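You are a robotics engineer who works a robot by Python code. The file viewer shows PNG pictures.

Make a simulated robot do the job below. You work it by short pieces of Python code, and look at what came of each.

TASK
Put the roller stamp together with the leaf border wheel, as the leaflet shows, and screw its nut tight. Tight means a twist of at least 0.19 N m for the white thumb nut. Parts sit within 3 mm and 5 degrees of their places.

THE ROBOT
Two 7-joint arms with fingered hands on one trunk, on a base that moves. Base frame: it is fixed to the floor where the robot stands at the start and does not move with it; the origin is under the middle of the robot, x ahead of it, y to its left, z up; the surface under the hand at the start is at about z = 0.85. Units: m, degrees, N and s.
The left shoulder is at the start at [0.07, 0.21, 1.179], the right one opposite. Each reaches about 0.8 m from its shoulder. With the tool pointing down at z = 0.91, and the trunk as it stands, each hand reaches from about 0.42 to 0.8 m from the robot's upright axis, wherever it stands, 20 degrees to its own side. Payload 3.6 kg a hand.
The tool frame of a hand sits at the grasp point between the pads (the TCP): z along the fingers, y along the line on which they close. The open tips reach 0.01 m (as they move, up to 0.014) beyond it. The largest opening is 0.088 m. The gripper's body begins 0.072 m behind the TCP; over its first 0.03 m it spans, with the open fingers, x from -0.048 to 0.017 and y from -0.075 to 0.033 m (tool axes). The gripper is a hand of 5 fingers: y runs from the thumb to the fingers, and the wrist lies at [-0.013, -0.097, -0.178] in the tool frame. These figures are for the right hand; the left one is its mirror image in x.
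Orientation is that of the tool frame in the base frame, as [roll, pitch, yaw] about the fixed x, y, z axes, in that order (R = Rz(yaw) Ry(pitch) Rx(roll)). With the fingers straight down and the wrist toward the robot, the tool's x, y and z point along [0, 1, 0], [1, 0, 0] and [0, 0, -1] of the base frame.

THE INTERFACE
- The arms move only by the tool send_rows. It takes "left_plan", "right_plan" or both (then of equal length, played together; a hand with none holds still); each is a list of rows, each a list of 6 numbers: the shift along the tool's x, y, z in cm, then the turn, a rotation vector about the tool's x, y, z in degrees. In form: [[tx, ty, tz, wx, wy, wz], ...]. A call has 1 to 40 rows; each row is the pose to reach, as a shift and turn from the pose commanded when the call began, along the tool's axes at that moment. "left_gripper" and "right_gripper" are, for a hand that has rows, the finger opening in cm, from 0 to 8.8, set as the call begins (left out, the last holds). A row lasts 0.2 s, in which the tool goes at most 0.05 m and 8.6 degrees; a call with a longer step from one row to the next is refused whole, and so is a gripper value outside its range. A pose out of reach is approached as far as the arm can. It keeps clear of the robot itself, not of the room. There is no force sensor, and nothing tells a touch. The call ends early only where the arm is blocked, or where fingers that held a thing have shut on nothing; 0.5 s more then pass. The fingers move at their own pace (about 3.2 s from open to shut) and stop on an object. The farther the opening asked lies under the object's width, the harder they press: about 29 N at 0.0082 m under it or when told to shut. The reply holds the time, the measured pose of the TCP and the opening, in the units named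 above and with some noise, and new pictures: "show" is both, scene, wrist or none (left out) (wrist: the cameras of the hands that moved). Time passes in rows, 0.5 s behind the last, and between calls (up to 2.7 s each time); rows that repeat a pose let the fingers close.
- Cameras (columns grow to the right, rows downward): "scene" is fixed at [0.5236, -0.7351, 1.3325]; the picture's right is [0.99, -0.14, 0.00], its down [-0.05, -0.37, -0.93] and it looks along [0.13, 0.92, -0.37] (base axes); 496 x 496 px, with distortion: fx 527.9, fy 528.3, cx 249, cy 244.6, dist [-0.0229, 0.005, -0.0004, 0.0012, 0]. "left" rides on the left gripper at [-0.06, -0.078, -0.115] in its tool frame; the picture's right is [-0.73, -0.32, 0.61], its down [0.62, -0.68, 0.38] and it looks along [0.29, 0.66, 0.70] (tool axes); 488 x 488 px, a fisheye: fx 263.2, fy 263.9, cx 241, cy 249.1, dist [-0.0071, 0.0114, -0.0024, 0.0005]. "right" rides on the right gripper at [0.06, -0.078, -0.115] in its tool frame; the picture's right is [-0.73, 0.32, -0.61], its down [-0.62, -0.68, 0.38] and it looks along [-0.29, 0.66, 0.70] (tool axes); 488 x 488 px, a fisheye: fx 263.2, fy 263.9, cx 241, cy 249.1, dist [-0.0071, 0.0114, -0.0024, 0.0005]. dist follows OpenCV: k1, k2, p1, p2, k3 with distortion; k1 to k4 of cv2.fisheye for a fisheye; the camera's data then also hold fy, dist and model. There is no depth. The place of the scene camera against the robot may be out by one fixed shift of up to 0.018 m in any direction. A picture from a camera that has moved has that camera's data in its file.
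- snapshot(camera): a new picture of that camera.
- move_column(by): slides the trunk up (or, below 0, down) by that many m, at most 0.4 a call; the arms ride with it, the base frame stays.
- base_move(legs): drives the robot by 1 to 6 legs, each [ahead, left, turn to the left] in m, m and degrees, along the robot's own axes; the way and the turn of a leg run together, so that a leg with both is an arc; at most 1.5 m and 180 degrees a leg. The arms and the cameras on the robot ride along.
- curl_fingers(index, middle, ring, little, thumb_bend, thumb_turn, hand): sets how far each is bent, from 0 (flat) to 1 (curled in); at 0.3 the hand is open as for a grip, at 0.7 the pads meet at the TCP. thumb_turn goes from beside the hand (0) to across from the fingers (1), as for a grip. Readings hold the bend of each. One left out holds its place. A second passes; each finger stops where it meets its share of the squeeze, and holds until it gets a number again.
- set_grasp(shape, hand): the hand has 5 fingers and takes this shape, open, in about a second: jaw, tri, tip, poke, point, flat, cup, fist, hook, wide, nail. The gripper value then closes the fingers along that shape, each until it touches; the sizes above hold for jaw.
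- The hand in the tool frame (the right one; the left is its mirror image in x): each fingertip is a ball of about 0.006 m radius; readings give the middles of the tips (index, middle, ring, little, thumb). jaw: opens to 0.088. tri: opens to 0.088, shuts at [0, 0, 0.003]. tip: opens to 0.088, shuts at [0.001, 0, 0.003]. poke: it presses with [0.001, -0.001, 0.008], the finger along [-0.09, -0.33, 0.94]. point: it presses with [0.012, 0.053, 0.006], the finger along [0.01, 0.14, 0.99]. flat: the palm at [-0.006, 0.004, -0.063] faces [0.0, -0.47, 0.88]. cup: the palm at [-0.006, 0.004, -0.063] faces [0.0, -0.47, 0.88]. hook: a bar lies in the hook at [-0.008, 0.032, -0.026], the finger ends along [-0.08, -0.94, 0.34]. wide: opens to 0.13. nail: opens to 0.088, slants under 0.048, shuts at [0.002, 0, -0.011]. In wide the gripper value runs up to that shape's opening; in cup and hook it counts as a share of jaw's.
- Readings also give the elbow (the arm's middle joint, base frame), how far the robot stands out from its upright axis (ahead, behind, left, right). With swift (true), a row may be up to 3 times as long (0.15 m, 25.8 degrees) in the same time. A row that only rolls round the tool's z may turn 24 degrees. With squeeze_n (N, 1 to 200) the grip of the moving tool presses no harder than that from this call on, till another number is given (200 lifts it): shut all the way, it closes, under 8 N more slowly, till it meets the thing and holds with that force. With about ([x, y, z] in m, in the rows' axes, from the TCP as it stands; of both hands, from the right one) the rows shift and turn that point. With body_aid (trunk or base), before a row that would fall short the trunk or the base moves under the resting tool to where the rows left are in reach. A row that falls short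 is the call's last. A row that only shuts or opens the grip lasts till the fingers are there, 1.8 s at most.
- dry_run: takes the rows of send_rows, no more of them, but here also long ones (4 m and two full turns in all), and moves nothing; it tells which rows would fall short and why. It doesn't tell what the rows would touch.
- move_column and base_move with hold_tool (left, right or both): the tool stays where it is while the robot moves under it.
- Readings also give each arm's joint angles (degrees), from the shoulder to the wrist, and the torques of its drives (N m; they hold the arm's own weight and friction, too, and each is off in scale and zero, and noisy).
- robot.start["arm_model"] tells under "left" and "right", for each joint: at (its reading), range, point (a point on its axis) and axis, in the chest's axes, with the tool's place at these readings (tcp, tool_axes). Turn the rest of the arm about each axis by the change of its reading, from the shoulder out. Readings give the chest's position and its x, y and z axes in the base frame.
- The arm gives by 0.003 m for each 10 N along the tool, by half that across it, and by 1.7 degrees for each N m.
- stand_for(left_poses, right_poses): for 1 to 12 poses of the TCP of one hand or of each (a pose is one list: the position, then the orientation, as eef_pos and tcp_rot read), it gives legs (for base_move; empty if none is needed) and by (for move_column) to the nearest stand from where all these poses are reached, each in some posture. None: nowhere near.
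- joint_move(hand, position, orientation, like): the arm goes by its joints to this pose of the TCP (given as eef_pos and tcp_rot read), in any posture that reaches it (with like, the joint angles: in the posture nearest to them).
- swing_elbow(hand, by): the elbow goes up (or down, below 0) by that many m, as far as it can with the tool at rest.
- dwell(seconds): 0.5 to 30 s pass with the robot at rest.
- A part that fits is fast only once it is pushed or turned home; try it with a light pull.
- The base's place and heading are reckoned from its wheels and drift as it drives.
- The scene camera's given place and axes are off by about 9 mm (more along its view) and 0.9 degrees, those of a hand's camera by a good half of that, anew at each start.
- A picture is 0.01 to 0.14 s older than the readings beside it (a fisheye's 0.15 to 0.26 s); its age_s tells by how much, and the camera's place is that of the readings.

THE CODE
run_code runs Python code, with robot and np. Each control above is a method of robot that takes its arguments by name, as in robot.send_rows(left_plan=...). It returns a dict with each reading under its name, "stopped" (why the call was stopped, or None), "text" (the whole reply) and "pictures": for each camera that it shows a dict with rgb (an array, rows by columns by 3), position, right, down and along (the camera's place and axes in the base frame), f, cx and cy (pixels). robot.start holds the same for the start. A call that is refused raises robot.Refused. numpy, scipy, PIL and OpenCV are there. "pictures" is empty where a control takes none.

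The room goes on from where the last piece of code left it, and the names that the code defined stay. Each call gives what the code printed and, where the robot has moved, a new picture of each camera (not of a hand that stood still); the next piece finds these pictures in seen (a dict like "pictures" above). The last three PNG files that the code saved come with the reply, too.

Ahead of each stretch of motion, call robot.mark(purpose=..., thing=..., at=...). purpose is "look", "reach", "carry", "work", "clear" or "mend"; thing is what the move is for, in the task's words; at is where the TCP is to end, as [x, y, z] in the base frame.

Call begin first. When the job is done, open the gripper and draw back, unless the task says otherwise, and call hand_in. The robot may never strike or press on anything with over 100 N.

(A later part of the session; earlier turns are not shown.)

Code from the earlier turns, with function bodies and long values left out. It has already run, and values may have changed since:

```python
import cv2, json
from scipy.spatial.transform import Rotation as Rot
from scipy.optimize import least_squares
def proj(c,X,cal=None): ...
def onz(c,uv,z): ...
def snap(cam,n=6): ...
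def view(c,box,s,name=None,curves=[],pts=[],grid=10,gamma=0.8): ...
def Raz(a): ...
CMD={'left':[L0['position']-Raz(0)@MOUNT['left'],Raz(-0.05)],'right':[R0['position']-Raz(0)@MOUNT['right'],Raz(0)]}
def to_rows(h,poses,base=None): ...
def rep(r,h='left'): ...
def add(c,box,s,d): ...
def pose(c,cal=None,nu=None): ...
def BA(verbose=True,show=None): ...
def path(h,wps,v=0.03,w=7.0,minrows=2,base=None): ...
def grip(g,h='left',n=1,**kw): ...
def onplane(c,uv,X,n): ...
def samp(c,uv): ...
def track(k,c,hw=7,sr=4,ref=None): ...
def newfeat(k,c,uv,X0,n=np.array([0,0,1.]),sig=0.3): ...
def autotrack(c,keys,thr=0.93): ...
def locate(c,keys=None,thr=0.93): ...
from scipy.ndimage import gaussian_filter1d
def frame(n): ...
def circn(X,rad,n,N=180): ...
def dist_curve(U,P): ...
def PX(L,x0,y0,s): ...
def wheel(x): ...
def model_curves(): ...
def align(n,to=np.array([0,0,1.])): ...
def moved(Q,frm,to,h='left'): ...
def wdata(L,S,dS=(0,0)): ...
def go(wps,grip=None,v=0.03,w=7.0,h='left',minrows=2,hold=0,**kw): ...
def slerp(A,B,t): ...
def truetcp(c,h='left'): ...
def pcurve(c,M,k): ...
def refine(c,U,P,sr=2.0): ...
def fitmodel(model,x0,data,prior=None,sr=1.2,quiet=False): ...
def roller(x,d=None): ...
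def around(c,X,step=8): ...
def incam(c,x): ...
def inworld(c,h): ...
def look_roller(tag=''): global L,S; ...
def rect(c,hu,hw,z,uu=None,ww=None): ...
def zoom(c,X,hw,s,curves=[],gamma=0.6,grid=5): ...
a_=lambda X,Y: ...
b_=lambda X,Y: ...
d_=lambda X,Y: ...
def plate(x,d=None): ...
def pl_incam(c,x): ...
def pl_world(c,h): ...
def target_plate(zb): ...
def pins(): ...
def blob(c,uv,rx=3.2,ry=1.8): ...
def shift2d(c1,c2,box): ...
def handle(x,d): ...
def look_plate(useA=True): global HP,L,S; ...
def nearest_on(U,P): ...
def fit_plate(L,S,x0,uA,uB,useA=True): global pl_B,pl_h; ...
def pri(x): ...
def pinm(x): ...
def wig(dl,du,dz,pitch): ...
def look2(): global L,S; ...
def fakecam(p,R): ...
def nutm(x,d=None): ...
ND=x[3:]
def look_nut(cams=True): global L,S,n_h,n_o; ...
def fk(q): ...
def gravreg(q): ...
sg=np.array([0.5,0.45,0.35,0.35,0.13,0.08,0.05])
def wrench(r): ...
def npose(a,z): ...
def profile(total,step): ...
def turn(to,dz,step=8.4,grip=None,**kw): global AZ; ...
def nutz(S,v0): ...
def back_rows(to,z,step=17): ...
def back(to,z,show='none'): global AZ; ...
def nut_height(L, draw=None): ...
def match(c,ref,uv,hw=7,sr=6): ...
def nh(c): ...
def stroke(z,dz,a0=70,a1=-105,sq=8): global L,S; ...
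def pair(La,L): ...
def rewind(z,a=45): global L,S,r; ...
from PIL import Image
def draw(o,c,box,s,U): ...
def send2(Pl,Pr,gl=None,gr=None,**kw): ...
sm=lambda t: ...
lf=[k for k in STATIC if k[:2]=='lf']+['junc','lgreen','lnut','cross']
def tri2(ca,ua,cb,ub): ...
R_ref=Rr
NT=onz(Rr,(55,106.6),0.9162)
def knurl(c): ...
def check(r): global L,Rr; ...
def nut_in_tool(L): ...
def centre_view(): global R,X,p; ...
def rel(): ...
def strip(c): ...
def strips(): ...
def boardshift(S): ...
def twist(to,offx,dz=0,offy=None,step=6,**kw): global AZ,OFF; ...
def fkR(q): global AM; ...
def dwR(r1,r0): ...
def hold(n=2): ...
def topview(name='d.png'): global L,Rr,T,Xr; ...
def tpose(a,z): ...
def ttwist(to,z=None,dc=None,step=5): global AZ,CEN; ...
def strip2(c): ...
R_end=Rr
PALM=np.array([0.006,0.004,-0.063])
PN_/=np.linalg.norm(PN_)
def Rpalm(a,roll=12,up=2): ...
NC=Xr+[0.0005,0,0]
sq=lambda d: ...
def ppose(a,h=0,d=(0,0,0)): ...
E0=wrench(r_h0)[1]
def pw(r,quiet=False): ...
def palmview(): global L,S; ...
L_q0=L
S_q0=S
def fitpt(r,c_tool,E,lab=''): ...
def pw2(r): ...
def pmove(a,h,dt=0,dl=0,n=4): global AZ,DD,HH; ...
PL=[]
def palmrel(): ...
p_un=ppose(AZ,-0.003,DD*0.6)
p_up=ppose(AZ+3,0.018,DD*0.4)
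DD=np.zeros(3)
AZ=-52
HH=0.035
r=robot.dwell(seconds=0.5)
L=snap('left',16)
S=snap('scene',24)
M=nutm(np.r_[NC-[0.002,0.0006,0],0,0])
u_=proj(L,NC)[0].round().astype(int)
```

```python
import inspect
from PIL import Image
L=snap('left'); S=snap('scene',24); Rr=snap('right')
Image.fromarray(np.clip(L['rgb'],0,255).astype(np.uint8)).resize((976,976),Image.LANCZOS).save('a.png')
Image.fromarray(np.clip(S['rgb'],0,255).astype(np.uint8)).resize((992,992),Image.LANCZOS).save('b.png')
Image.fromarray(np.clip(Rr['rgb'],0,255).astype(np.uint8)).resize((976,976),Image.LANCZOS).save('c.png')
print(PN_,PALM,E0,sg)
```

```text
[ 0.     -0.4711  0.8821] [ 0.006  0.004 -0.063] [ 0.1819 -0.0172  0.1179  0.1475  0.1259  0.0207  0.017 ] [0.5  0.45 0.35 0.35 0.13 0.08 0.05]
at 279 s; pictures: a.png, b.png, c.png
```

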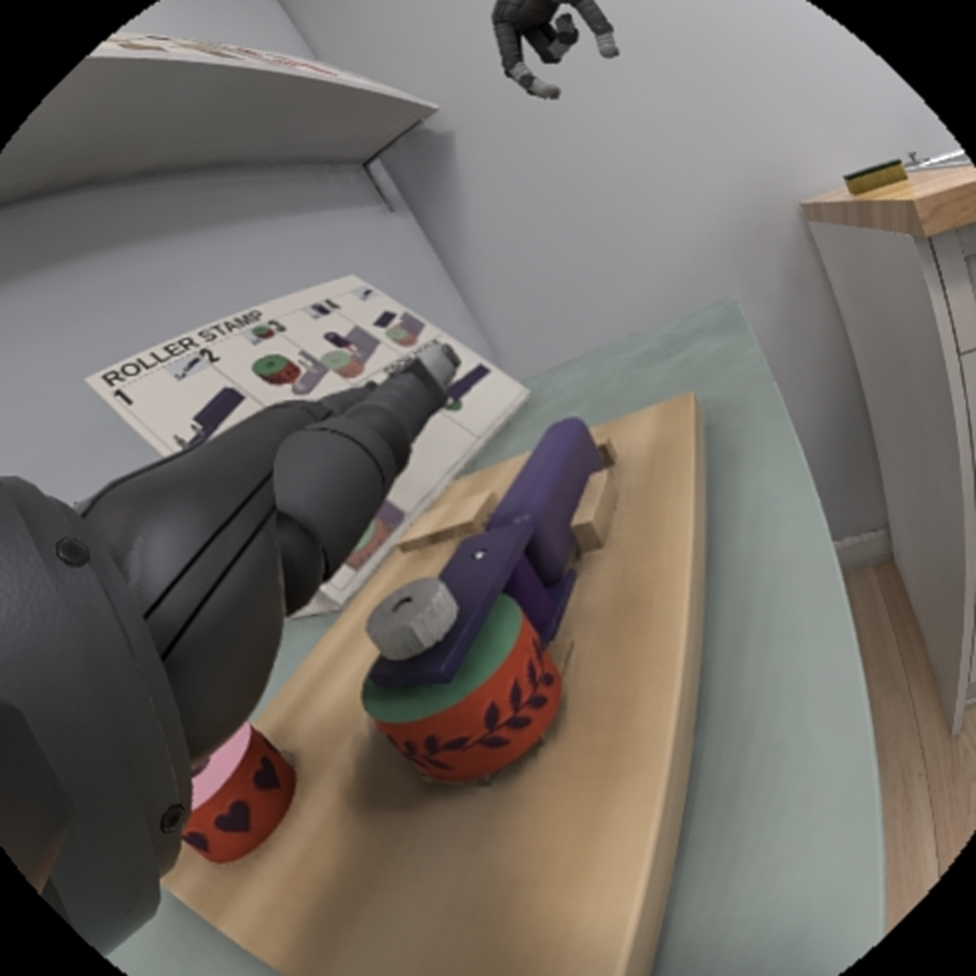

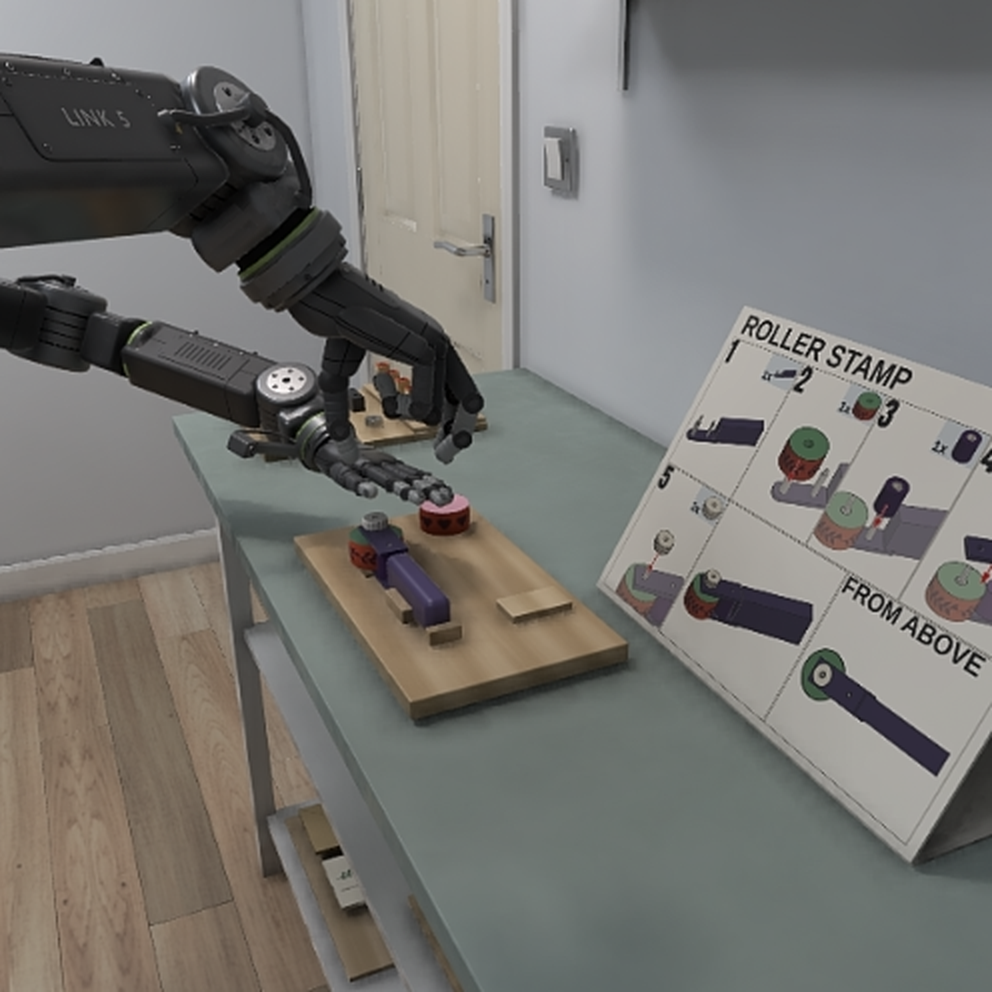

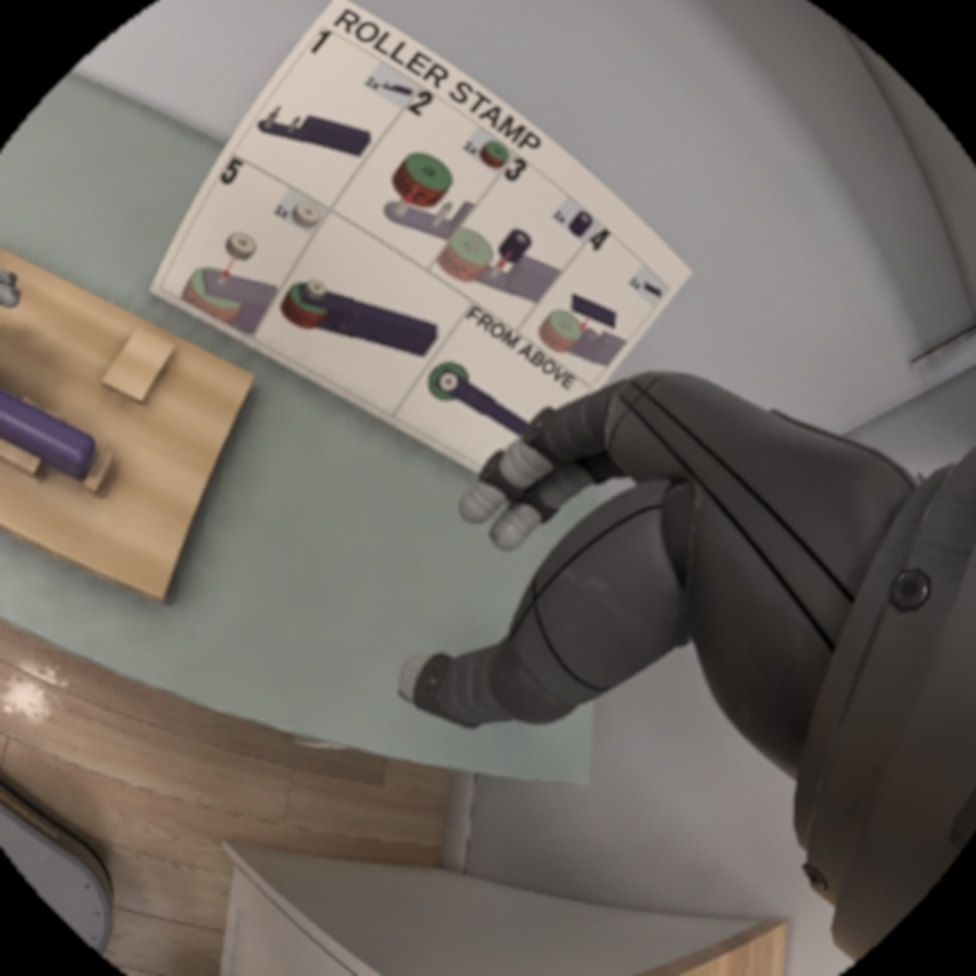

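```python
L_h1=snap('left',48); locate(L_h1,lf,0.85)
M=nutm(np.r_[NC-[0.002,0.0006,0],0,0])
view(L_h1,(170,275,245,345),13,'a.png',[M['top'],M['bot'],M['hole']],gamma=0.8,grid=10)
view(L_h1,(170,275,245,345),13,'b.png',[],gamma=0.8,grid=10)
print(ND)
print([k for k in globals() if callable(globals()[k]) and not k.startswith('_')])
```

```text
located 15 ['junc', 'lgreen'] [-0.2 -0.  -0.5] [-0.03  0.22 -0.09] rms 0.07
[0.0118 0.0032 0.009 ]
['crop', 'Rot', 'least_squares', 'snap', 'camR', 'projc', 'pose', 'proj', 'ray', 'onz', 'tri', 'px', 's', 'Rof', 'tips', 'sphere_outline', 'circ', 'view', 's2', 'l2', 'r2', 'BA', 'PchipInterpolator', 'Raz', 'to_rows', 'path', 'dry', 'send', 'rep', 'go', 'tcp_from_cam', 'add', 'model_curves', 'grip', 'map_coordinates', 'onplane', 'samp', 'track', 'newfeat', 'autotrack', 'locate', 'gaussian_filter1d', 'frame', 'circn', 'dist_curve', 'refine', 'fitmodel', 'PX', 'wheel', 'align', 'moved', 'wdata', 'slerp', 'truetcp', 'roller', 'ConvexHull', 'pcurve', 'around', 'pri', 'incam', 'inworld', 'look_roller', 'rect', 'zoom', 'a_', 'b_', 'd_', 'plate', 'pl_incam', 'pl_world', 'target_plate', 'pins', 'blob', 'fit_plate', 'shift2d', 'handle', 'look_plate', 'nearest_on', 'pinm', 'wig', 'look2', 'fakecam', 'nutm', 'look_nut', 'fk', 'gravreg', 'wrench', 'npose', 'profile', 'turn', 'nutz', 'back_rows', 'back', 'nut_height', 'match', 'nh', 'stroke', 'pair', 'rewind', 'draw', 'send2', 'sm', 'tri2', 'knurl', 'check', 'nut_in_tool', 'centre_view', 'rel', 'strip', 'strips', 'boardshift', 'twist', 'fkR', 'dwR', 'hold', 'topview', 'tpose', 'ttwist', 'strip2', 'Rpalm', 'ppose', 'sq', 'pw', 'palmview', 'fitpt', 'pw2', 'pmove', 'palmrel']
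at 279 s; pictures: a.png, b.png
```

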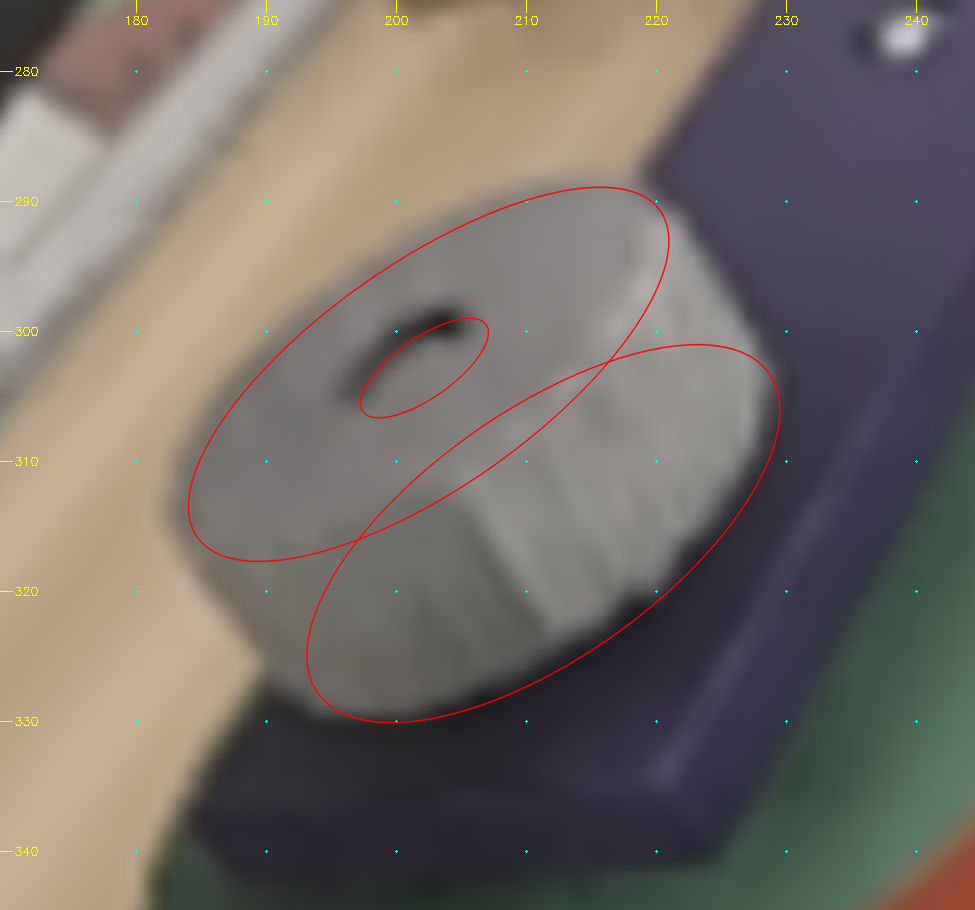

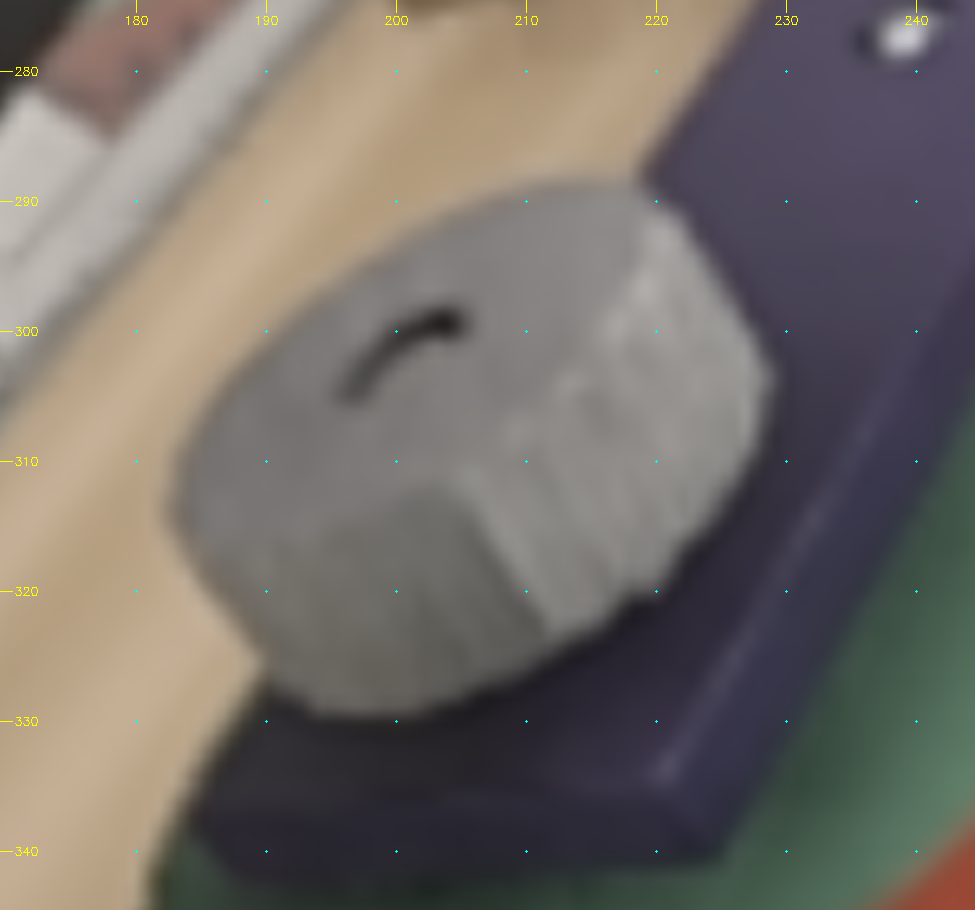

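```python
def nutside(c,X,name=None,half=75):
    cam=pose(c)[1]; a0=np.arctan2(*(cam-X)[1::-1]); A=a0+np.radians(np.arange(-half,half+0.1,0.15))
    im=np.stack([samp(c,proj(c,X+np.c_[0.0118*np.cos(A),0.0118*np.sin(A),-h+0*A])) for h in np.linspace(-0.002,0.011,130)]).mean(2)
    g=(im-gaussian_filter1d(im,45,axis=1))*14+128; g=np.repeat(np.clip(g,0,255)[:,:,None],3,2).astype(np.uint8)
    Ad=np.degrees(A)
    for a in np.arange(np.ceil(Ad[0]/10)*10,Ad[-1],10):
        j=int(round((a-Ad[0])/0.15)); g[:8,j]=[255,0,0]; cv2.putText(g,'%d'%(a%360),(j-12,20),0,0.35,(255,0,0),1)
    return Ad,im,g
X=NC-[0.002,0.0006,0]
X=onz(L_h1,proj(L_h1,X)[0]+[-0.9,-0.3],0.9162); XH=X.copy(); print(X)
Ad,im,g=nutside(L_h1,X)
def ph(Ad,im,c0,w,rows=(35,90)):
    I=im[rows[0]:rows[1]].mean(0); I=(I-gaussian_filter1d(I,45))*np.exp(-((Ad-c0)/w)**2); z=np.sum(I*np.exp(22j*np.radians(Ad))); return round((np.degrees(np.angle(z))/22)%(360/22),1),round(abs(z))
for c0 in Ad[0]+np.arange(15,140,10): print(round(c0),ph(Ad,im,c0,14),ph(Ad,im,c0,14,(100,120)))
Image.fromarray(np.r_[g,np.repeat(np.clip(im*1.5,0,255)[:,:,None],3,2).astype(np.uint8)]).save('a.png')
cam=pose(R_ref)[1]; a0=np.degrees(np.arctan2(*(cam-NT)[1::-1])); print(a0,(a0-7.3)%(360/22))
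Image.fromarray(strip2(R_end)).save('b.png')
```

```text
[0.5442 0.2054 0.9162]
95 (np.float64(15.3), 45) (np.float64(14.3), 21)
105 (np.float64(1.2), 67) (np.float64(11.4), 75)
115 (np.float64(2.6), 97) (np.float64(11.4), 40)
125 (np.float64(3.4), 169) (np.float64(4.5), 78)
135 (np.float64(3.9), 391) (np.float64(4.9), 157)
145 (np.float64(4.3), 651) (np.float64(5.8), 261)
155 (np.float64(4.8), 568) (np.float64(6.2), 474)
165 (np.float64(5.5), 302) (np.float64(6.2), 630)
175 (np.float64(6.9), 172) (np.float64(6.2), 526)
185 (np.float64(8.3), 161) (np.float64(6.2), 276)
195 (np.float64(8.8), 145) (np.float64(6.7), 75)
205 (np.float64(9.2), 108) (np.float64(12.6), 97)
215 (np.float64(9.9), 70) (np.float64(14.1), 172)
-117.31351293032773 6.295577978763177
corner [ 17.   123.75] knurl phase -7.3 amp 926
at 279 s; pictures: a.png, b.png
```

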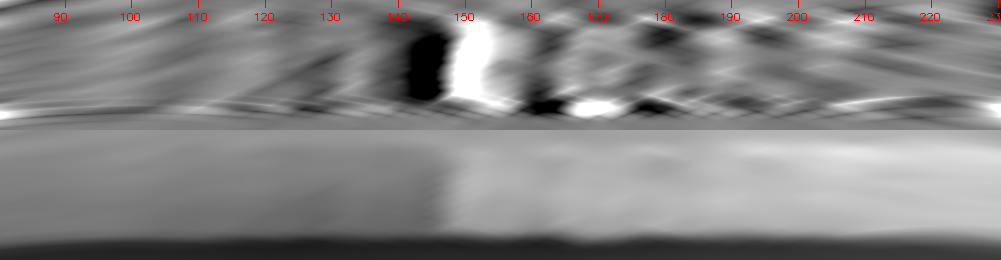

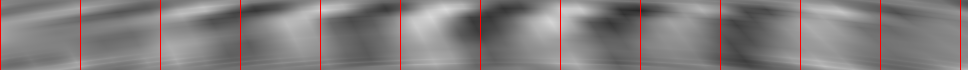

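```python
robot.mark(purpose='work',thing='white thumb nut',at=[float(v) for v in ppose(AZ,-0.012)[0]])
r=go([ppose(AZ,0.006),ppose(AZ,-0.004)],v=0.012,show='none'); HH=-0.004; pw2(r)
r=pmove(AZ,-0.022,dt=0.002,n=6)
palmview(); palmrel()
```

```text
t 280.0 stopped None cmd [0.5373 0.1768 0.8622] pos [0.5373, 0.1746, 0.8644] [147.9, 14.0, 38.0] w 0.0001
   tips [[-0.0104, 0.0821, -0.0206], [0.0089, 0.0889, -0.0161], [0.0274, 0.0814, -0.0194], [0.0461, 0.0628, -0.0303], [-0.0341, 0.0482, -0.04]] bend [0.0, 0.0, 0.01, 0.01, 0.32, 0.0]
   tq [8.25, 4.57, 3.53, 1.42, -0.06, -0.1, 0.04] q [40.4, 57.8, -61.6, 91.7, 137.7, -26.0, -66.3]
t 280.0 None N 4.5 lateral -0.4 drag 0.4  |F| 4.5 ratio 0.12  r_cop 11.8 nut rel palm [ 5.4  9.3 -0.1] res [ 0.39 -0.07 -0.06 -0.22 -0.02 -0.03  0.02]
t 281.4 None N 38.7 lateral 0.1 drag -1.4  |F| 38.7 ratio 0.04  r_cop 9.1 nut rel palm [ 6.8 11.2 -1.4] res [ 0.91  0.13 -0.69  0.18 -0.18  0.03 -0.09]
located 17 ['lgreen'] [-0.2  0.9 -1.9] [-0.42  0.28  0.03] rms 0.15
nut rel palm (camera) [ 5.3 11.4 -2.2] [[-0.0104, 0.0821, -0.0206], [0.0089, 0.0889, -0.0161], [0.0274, 0.0814, -0.0194], [0.0461, 0.0628, -0.0303], [-0.0341, 0.0482, -0.04]] [148.5, 12.4, 38.1]
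scene [array([-0.36,  0.02]), array([-0.3 ,  0.17]), array([0.01, 0.02]), array([-0.01,  0.01])]
at 281 s; pictures: scene, left, a.png, b.png
```

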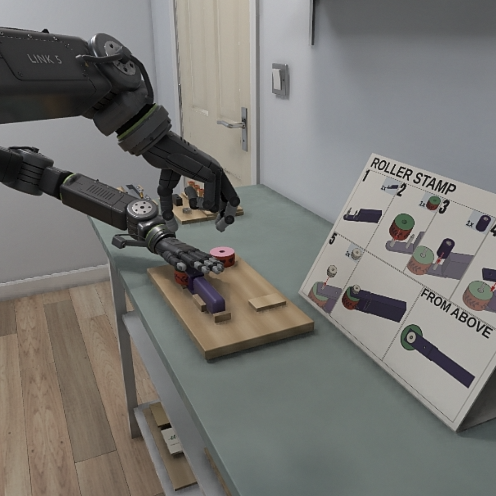

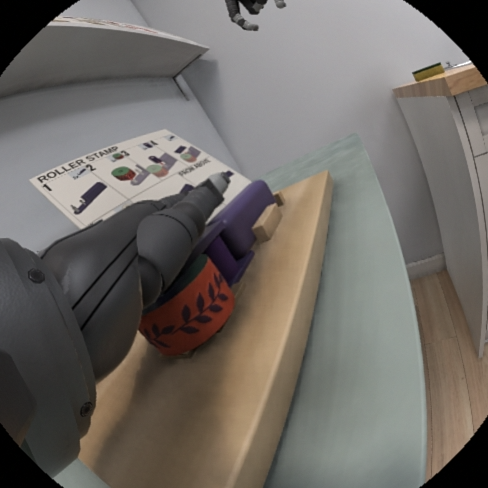

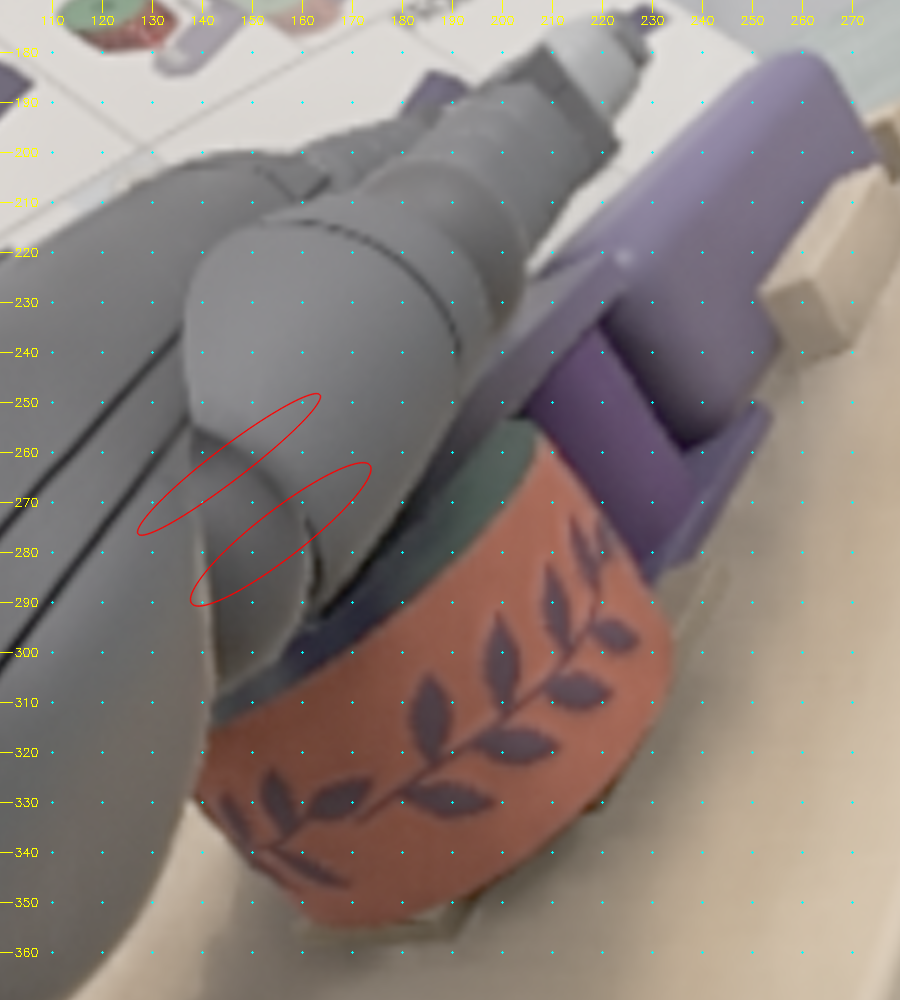

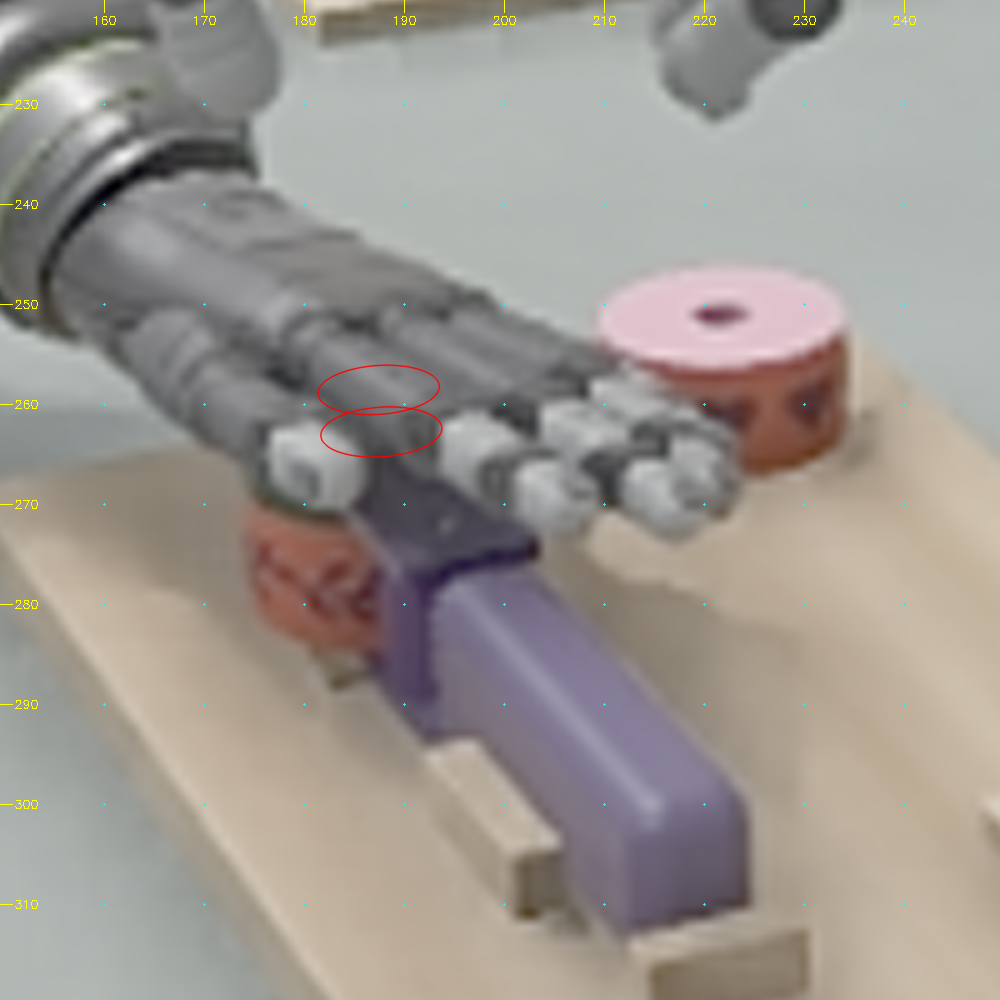

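```python
r=pmove(-54,-0.032,dt=0.004,n=4)
r=pmove(-59,-0.034,dt=0.003,n=3)
palmview(); palmrel()
```

```text
t 282.6 stopped in row 4 (left hand): the arm was blocked; the commanded pose is now the measured one N 8.1 lateral -2.0 drag 2.8  |F| 8.6 ratio 0.38  r_cop 15.3 nut rel palm [ 4.8  8.1 -1.2] res [ 0.3   0.1  -0.23  0.09 -0.03  0.01  0.02]
Traceback (most recent call last):
  File "code133", line 1, in <module>
    r=pmove(-54,-0.032,dt=0.004,n=4)
  File "code123", line 17, in pmove
    assert r['stopped'] is None, r['text']
           ^^^^^^^^^^^^^^^^^^^^
AssertionError: time: 282.6
left_eef_pos: [0.5395, 0.1762, 0.8617]
left_tcp_rot: [149.0, 11.2, 37.7]
left_width: 0.0001
left_shape: flat
left_bend: [0.0, 0.0, 0.01, 0.01, 0.32, 0.0]
left_fingertips: [[-0.0104, 0.0821, -0.0206], [0.0089, 0.0889, -0.0161], [0.0274, 0.0814, -0.0194], [0.0461, 0.0628, -0.0303], [-0.0341, 0.0482, -0.04]]
left_joint angles: [42.6, 58.1, -64.1, 92.0, 136.2, -25.0, -66.6]
left_joint torques: [7.0, 4.02, 2.22, 0.96, -0.23, 0.0, 0.09]
left_elbow: [0.2043, 0.4568, 1.0478]
right_eef_pos: [0.556, -0.1242, 1.1082]
right_tcp_rot: [-179.9, -0.2, 89.8]
right_width: 0.045
right_shape: tri
right_bend: [0.5, 0.5, 0.95, 0.96, 0.5, 1.0]
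right_fingertips: [[0.0071, 0.0289, 0.0031], [-0.007, 0.0278, 0.003], [-0.0207, -0.0053, -0.0475], [-0.0311, -0.0077, -0.0521], [-0.0001, -0.0301, 0.0021]]
right_joint angles: [121.9, 38.7, -109.7, 105.4, 79.4, -69.1, 69.5]
right_joint torques: [12.65, -1.74, 5.28, -2.04, -0.46, 0.15, -0.14]
right_elbow: [0.2937, -0.3819, 1.3011]
left joints allow a turn about the tool's z of: [110.0, -20.0]
trunk travel left (down, up): [-0.71, 0.23]
robot x, y, heading: [-0.0, -0.003, -0.1]
stands out: [0.617, 0.267, 0.53, 0.451]
chest position: [0.0019, -0.0, 1.1733]
chest axes: [[1.0, -0.0004, -0.0024], [0.0004, 1.0, -0.0004], [0.0024, 0.0004, 1.0]]
stopped in row 4 (left hand): the arm was blocked; the commanded pose is now the measured one
at 283 s; pictures: scene, right, left
```

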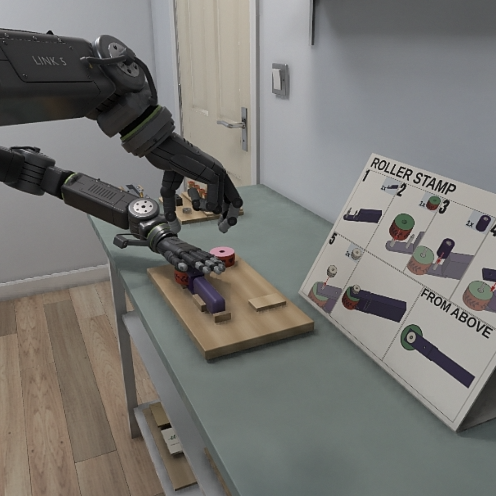

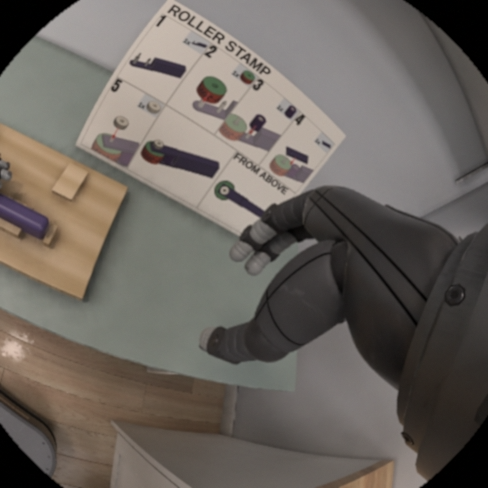

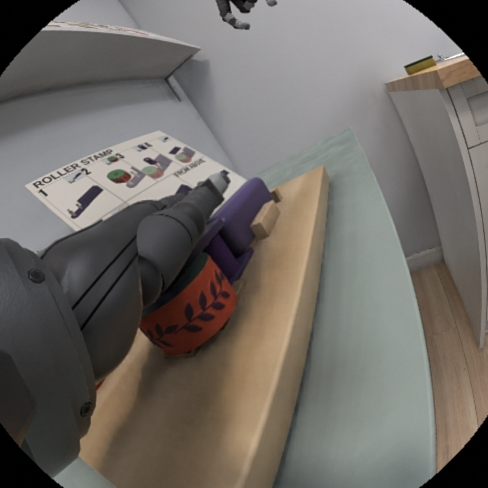

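```python
rb=PL[-1]
Rm=Rot.from_euler('xyz',rb['left_tcp_rot'],degrees=True).as_matrix(); pm=np.array(rb['left_eef_pos'])
CMD['left']=[pm,Rm]
sol=least_squares(lambda x:Rot.from_matrix(Rpalm(*x).T@Rm).as_rotvec(),[-52,12,3]); AZ,ROLL,UP=sol.x
HH=0;DD=np.zeros(3); n_=-Rm@PN_; d_=pm-ppose(AZ,0)[0]; HH=d_[2]/n_[2]; DD=d_-HH*n_; print(AZ,ROLL,UP,HH,DD)
def pmove(a,h,dt=0,dl=0,n=4,roll=None,up=None):
    global AZ,HH,DD,ROLL,UP
    D1=DD+Raz((a+AZ)/2-15)@np.array([dl,dt,0]); P_=[]; r0,u0=ROLL,UP; r1=r0 if roll is None else roll; u1=u0 if up is None else up
    for f in sm(np.arange(1,n+1)/n):
        ROLL=r0+(r1-r0)*f; UP=u0+(u1-u0)*f; P_.append(ppose(AZ+(a-AZ)*f,HH+(h-HH)*f,DD+(D1-DD)*f))
    a_={'left_plan':to_rows('left',P_)}; r=robot.send_rows(**a_,show='none'); CMD['left']=[P_[-1][0],P_[-1][1]]; AZ,HH,DD=a,h,D1; PL.append(r); pw2(r)
    print('    lag',((P_[-1][0]-np.array(r['left_eef_pos']))*1000).round(1),r['left_tcp_rot'],r['chest position'])
    assert r['stopped'] is None, r['stopped']
    return r
r=pmove(-53,-0.022,dt=0.004,n=6,roll=14,up=4)
palmview(); palmrel()
```

```text
-52.30000000443668 11.199999995326674 2.9000000004753264 -0.003032955963793908 [ 0.0008 -0.0033  0.    ]
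t 284.1 None N 46.5 lateral -0.3 drag 3.8  |F| 46.6 ratio 0.08  r_cop 9.2 nut rel palm [ 6.9  7.8 -2. ] res [ 0.78  0.21 -0.61  0.3  -0.29  0.06 -0.1 ]
    lag [ -1.   -6.6 -17.7] [147.8, 12.7, 37.3] [-0.003, 0.0007, 1.1762]
located 17 ['lgreen'] [-1.1  1.  -0.1] [-0.02 -0.04  0.02] rms 0.28
nut rel palm (camera) [ 4.1  8.7 -1.9] [[-0.0104, 0.0821, -0.0206], [0.0089, 0.0889, -0.0161], [0.0274, 0.0814, -0.0194], [0.0461, 0.0628, -0.0303], [-0.0341, 0.0482, -0.04]] [147.8, 12.7, 37.3]
scene [array([-0.42,  0.06]), array([-0.26,  0.15]), array([0.01, 0.03]), array([-0.01,  0.02])]
at 284 s; pictures: scene, right, left, a.png, b.png
```

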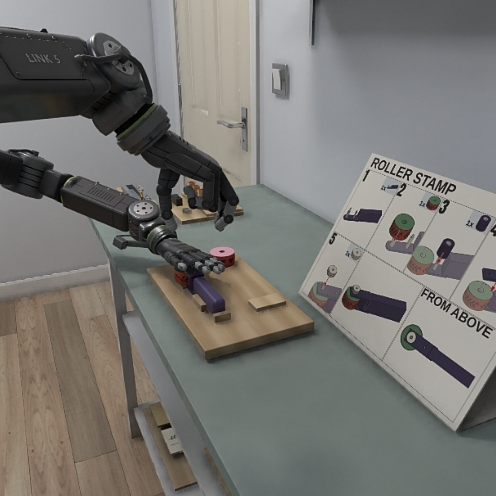

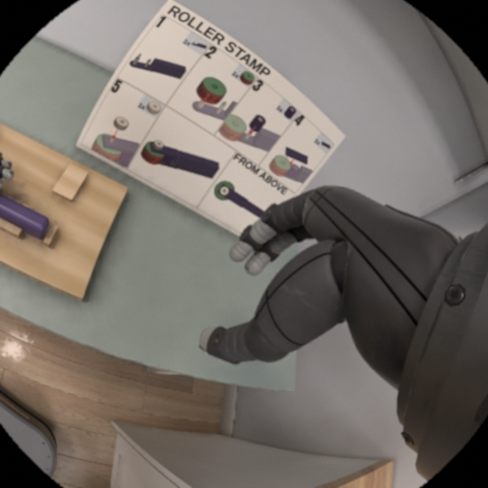

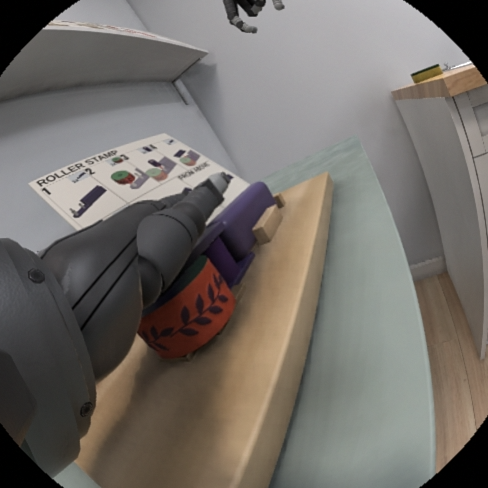

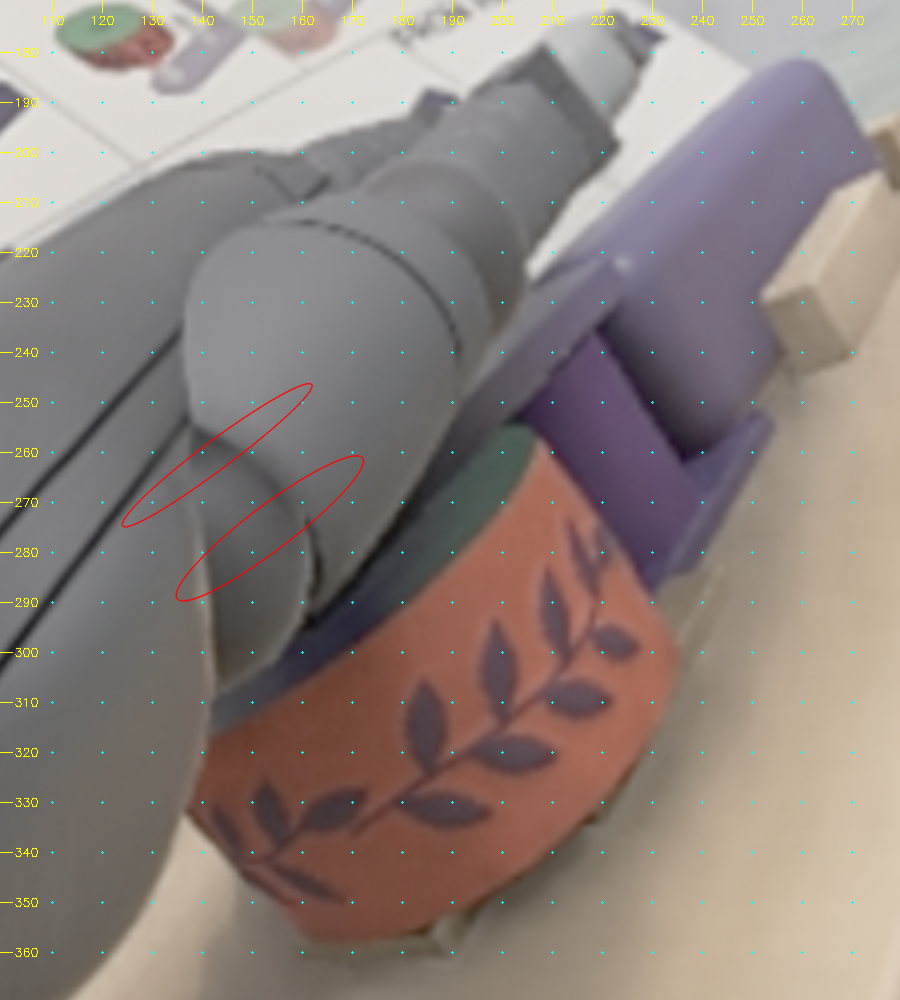

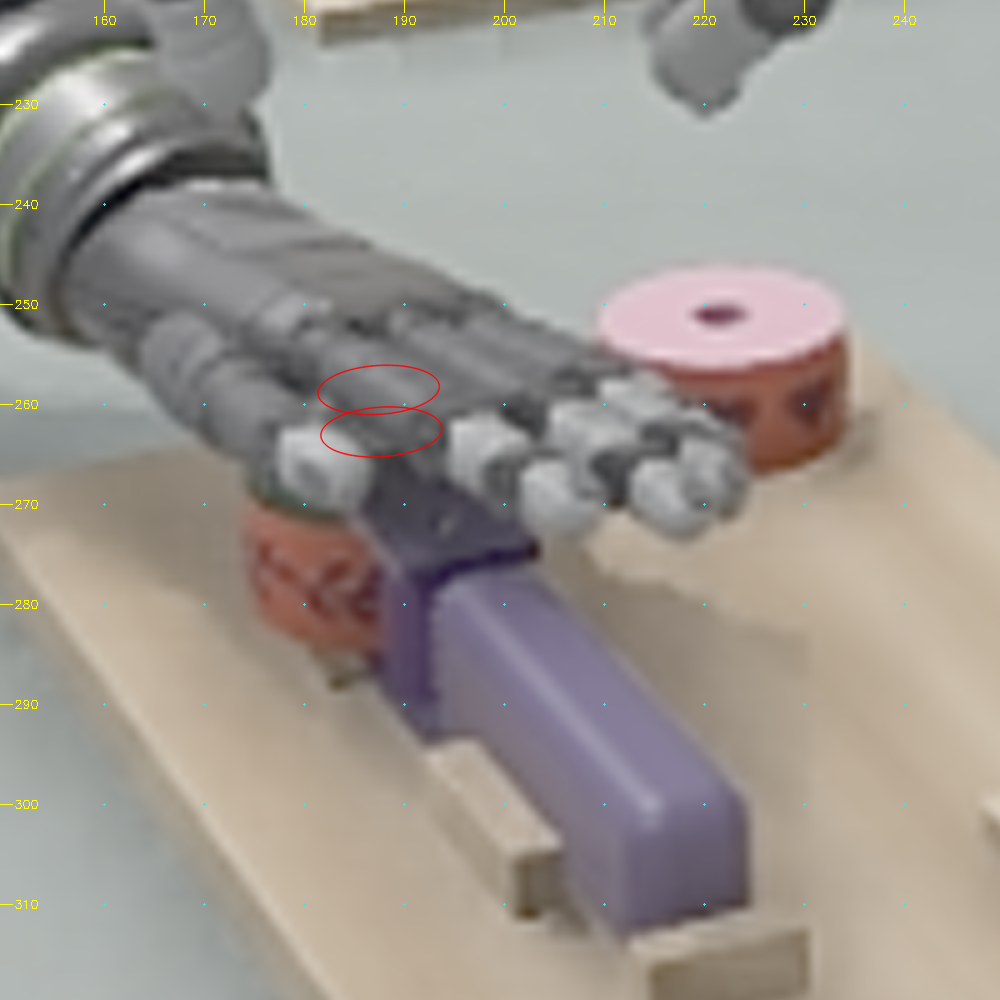

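```python
for a in (-58,-63):
    r=pmove(a,-0.022,dt=0.003,n=3)
    L=snap('left');S=snap('scene',12); palmrel()
palmview()
```

```text
t 285.2 None N 44.3 lateral -0.4 drag 9.9  |F| 45.5 ratio 0.24  r_cop 10.1 nut rel palm [ 6.   7.  -2.9] res [ 0.61 -0.12  0.21 -0.14 -0.08 -0.04 -0.06]
    lag [ -1.7  -8.3 -16.7] [147.3, 12.4, 32.7] [-0.0043, 0.0036, 1.1744]
located 16 ['lgreen'] [ 0.   0.4 -0.1] [0.04 0.08 0.5 ] rms 0.05
nut rel palm (camera) [ 4.2  8.3 -3. ] [[-0.0104, 0.0821, -0.0206], [0.0089, 0.0889, -0.0161], [0.0274, 0.0814, -0.0194], [0.0461, 0.0628, -0.0303], [-0.0341, 0.0482, -0.04]] [147.3, 12.4, 32.7]
scene [array([-0.44,  0.04]), array([-0.27,  0.1 ]), array([0.  , 0.04]), array([-0.01,  0.02])]
t 286.2 None N 45.5 lateral -1.6 drag 13.8  |F| 47.7 ratio 0.31  r_cop 9.5 nut rel palm [ 7.2  6.6 -3.1] res [ 1.67 -0.15 -0.17 -0.16 -0.26 -0.05 -0.07]
    lag [ -0.4  -9.4 -17. ] [146.9, 12.4, 28.0] [-0.0043, 0.0027, 1.1743]
located 15 ['lgreen'] [ 0.1  1.3 -0.7] [-0.03  0.36  0.37] rms 0.06
nut rel palm (camera) [ 4.3  8.1 -2.2] [[-0.0104, 0.0821, -0.0206], [0.0089, 0.0889, -0.0161], [0.0274, 0.0814, -0.0194], [0.0461, 0.0628, -0.0303], [-0.0341, 0.0482, -0.04]] [146.9, 12.4, 28.0]
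scene [array([-0.42,  0.05]), array([-0.26,  0.05]), array([-0.  ,  0.05]), array([-0.01,  0.03])]
at 286 s; pictures: scene, left, a.png, b.png
```

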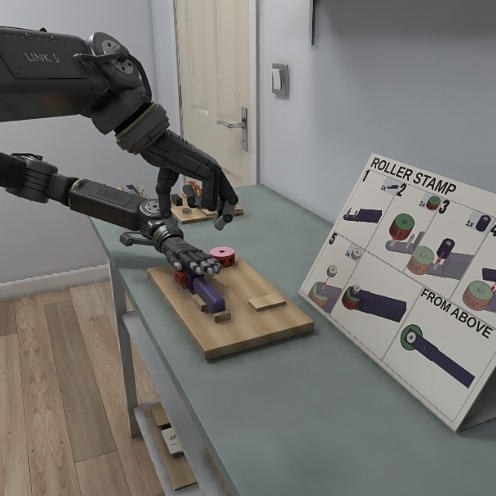

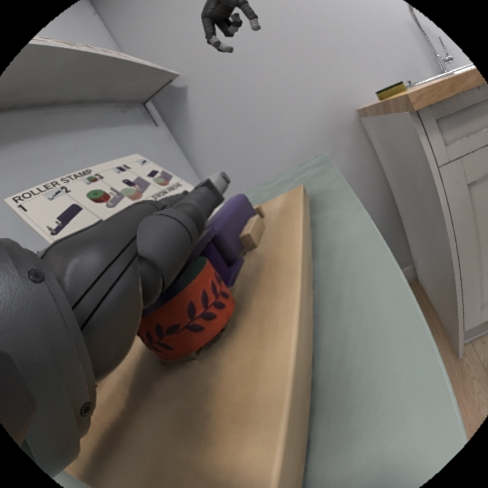

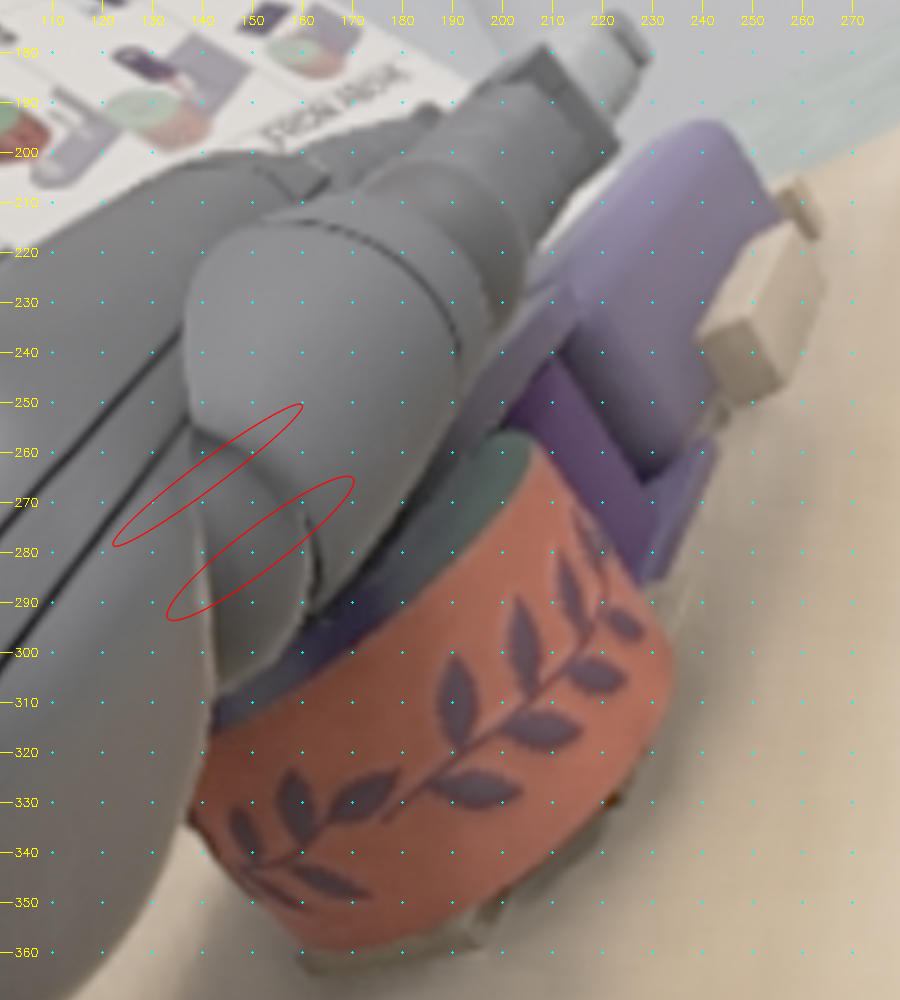

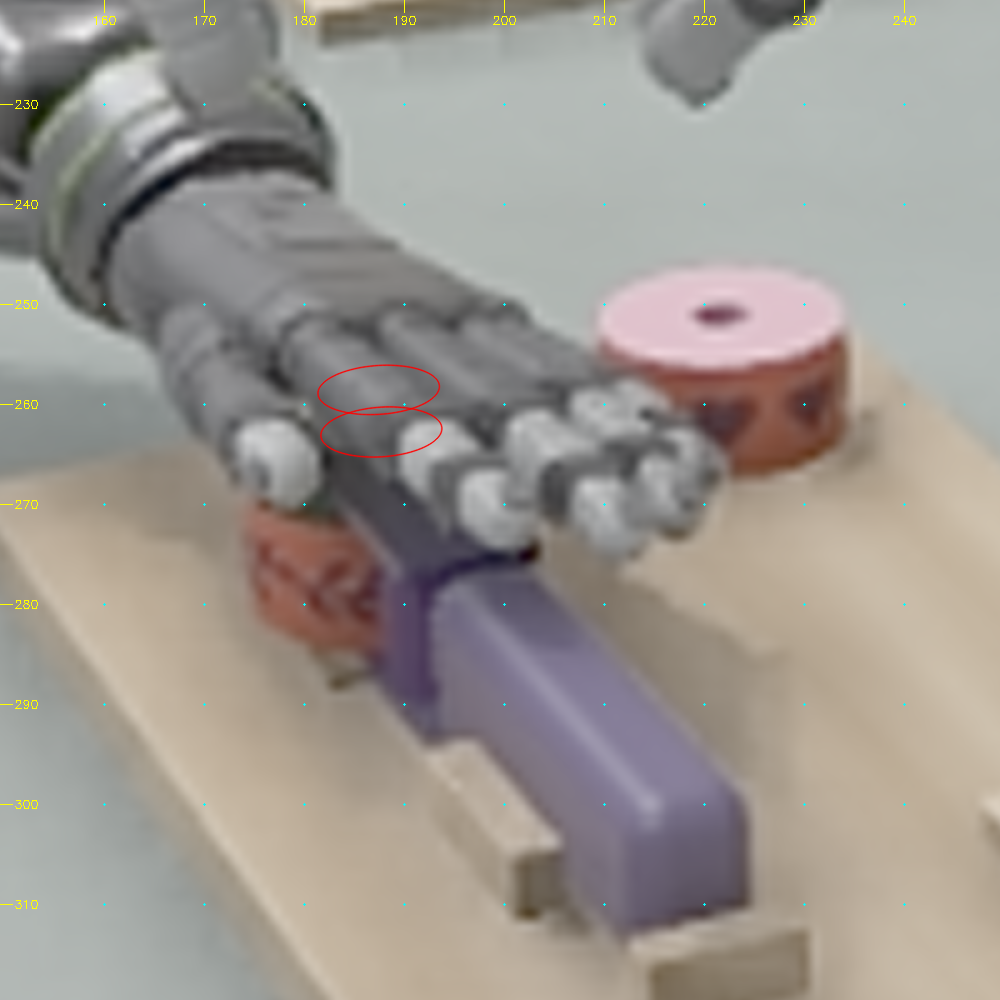

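```python
for a in (-67,-71):
    r=pmove(a,-0.022,dt=0.003,n=3)
    L=snap('left');S=snap('scene',12); palmrel()
palmview()
```

```text
t 287.3 None N 46.0 lateral -1.7 drag 9.4  |F| 47.0 ratio 0.21  r_cop 10.0 nut rel palm [ 7.1  1.5 -2.8] res [ 1.88 -0.13 -0.07 -0.13 -0.39 -0.04 -0.06]
    lag [ -1.8  -7.7 -17.5] [146.9, 12.1, 23.5] [-0.0008, 0.001, 1.1744]
located 13 ['lgreen'] [ 0.3  0.  -0.3] [0.05 0.16 0.45] rms 0.04
nut rel palm (camera) [ 4.5  3.3 -2.9] [[-0.0104, 0.0821, -0.0206], [0.0089, 0.0889, -0.0161], [0.0274, 0.0814, -0.0194], [0.0461, 0.0628, -0.0303], [-0.0341, 0.0482, -0.04]] [146.9, 12.1, 23.5]
scene [array([-0.45,  0.1 ]), array([-0.3 ,  0.05]), array([0.01, 0.05]), array([0.  , 0.03])]
t 288.4 None N 43.7 lateral -2.0 drag 6.3  |F| 44.1 ratio 0.14  r_cop 9.4 nut rel palm [ 5.2 -3.4 -3.6] res [ 1.87 -0.08  0.1  -0.02 -0.54 -0.03 -0.08]
    lag [ -3.8  -6.4 -16.6] [147.3, 12.3, 19.4] [-0.0024, 0.0, 1.1747]
located 12 ['junc', 'lgreen'] [-0.   0.4 -0.1] [-0.06  0.21  0.3 ] rms 0.85
nut rel palm (camera) [ 4.3 -2.  -2.9] [[-0.0104, 0.0821, -0.0206], [0.0089, 0.0889, -0.0161], [0.0274, 0.0814, -0.0194], [0.0461, 0.0628, -0.0303], [-0.0341, 0.0482, -0.04]] [147.3, 12.3, 19.4]
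scene [array([-0.46,  0.22]), array([-0.34,  0.06]), array([0.01, 0.07]), array([0.01, 0.04])]
at 288 s; pictures: scene, left, a.png, b.png
```

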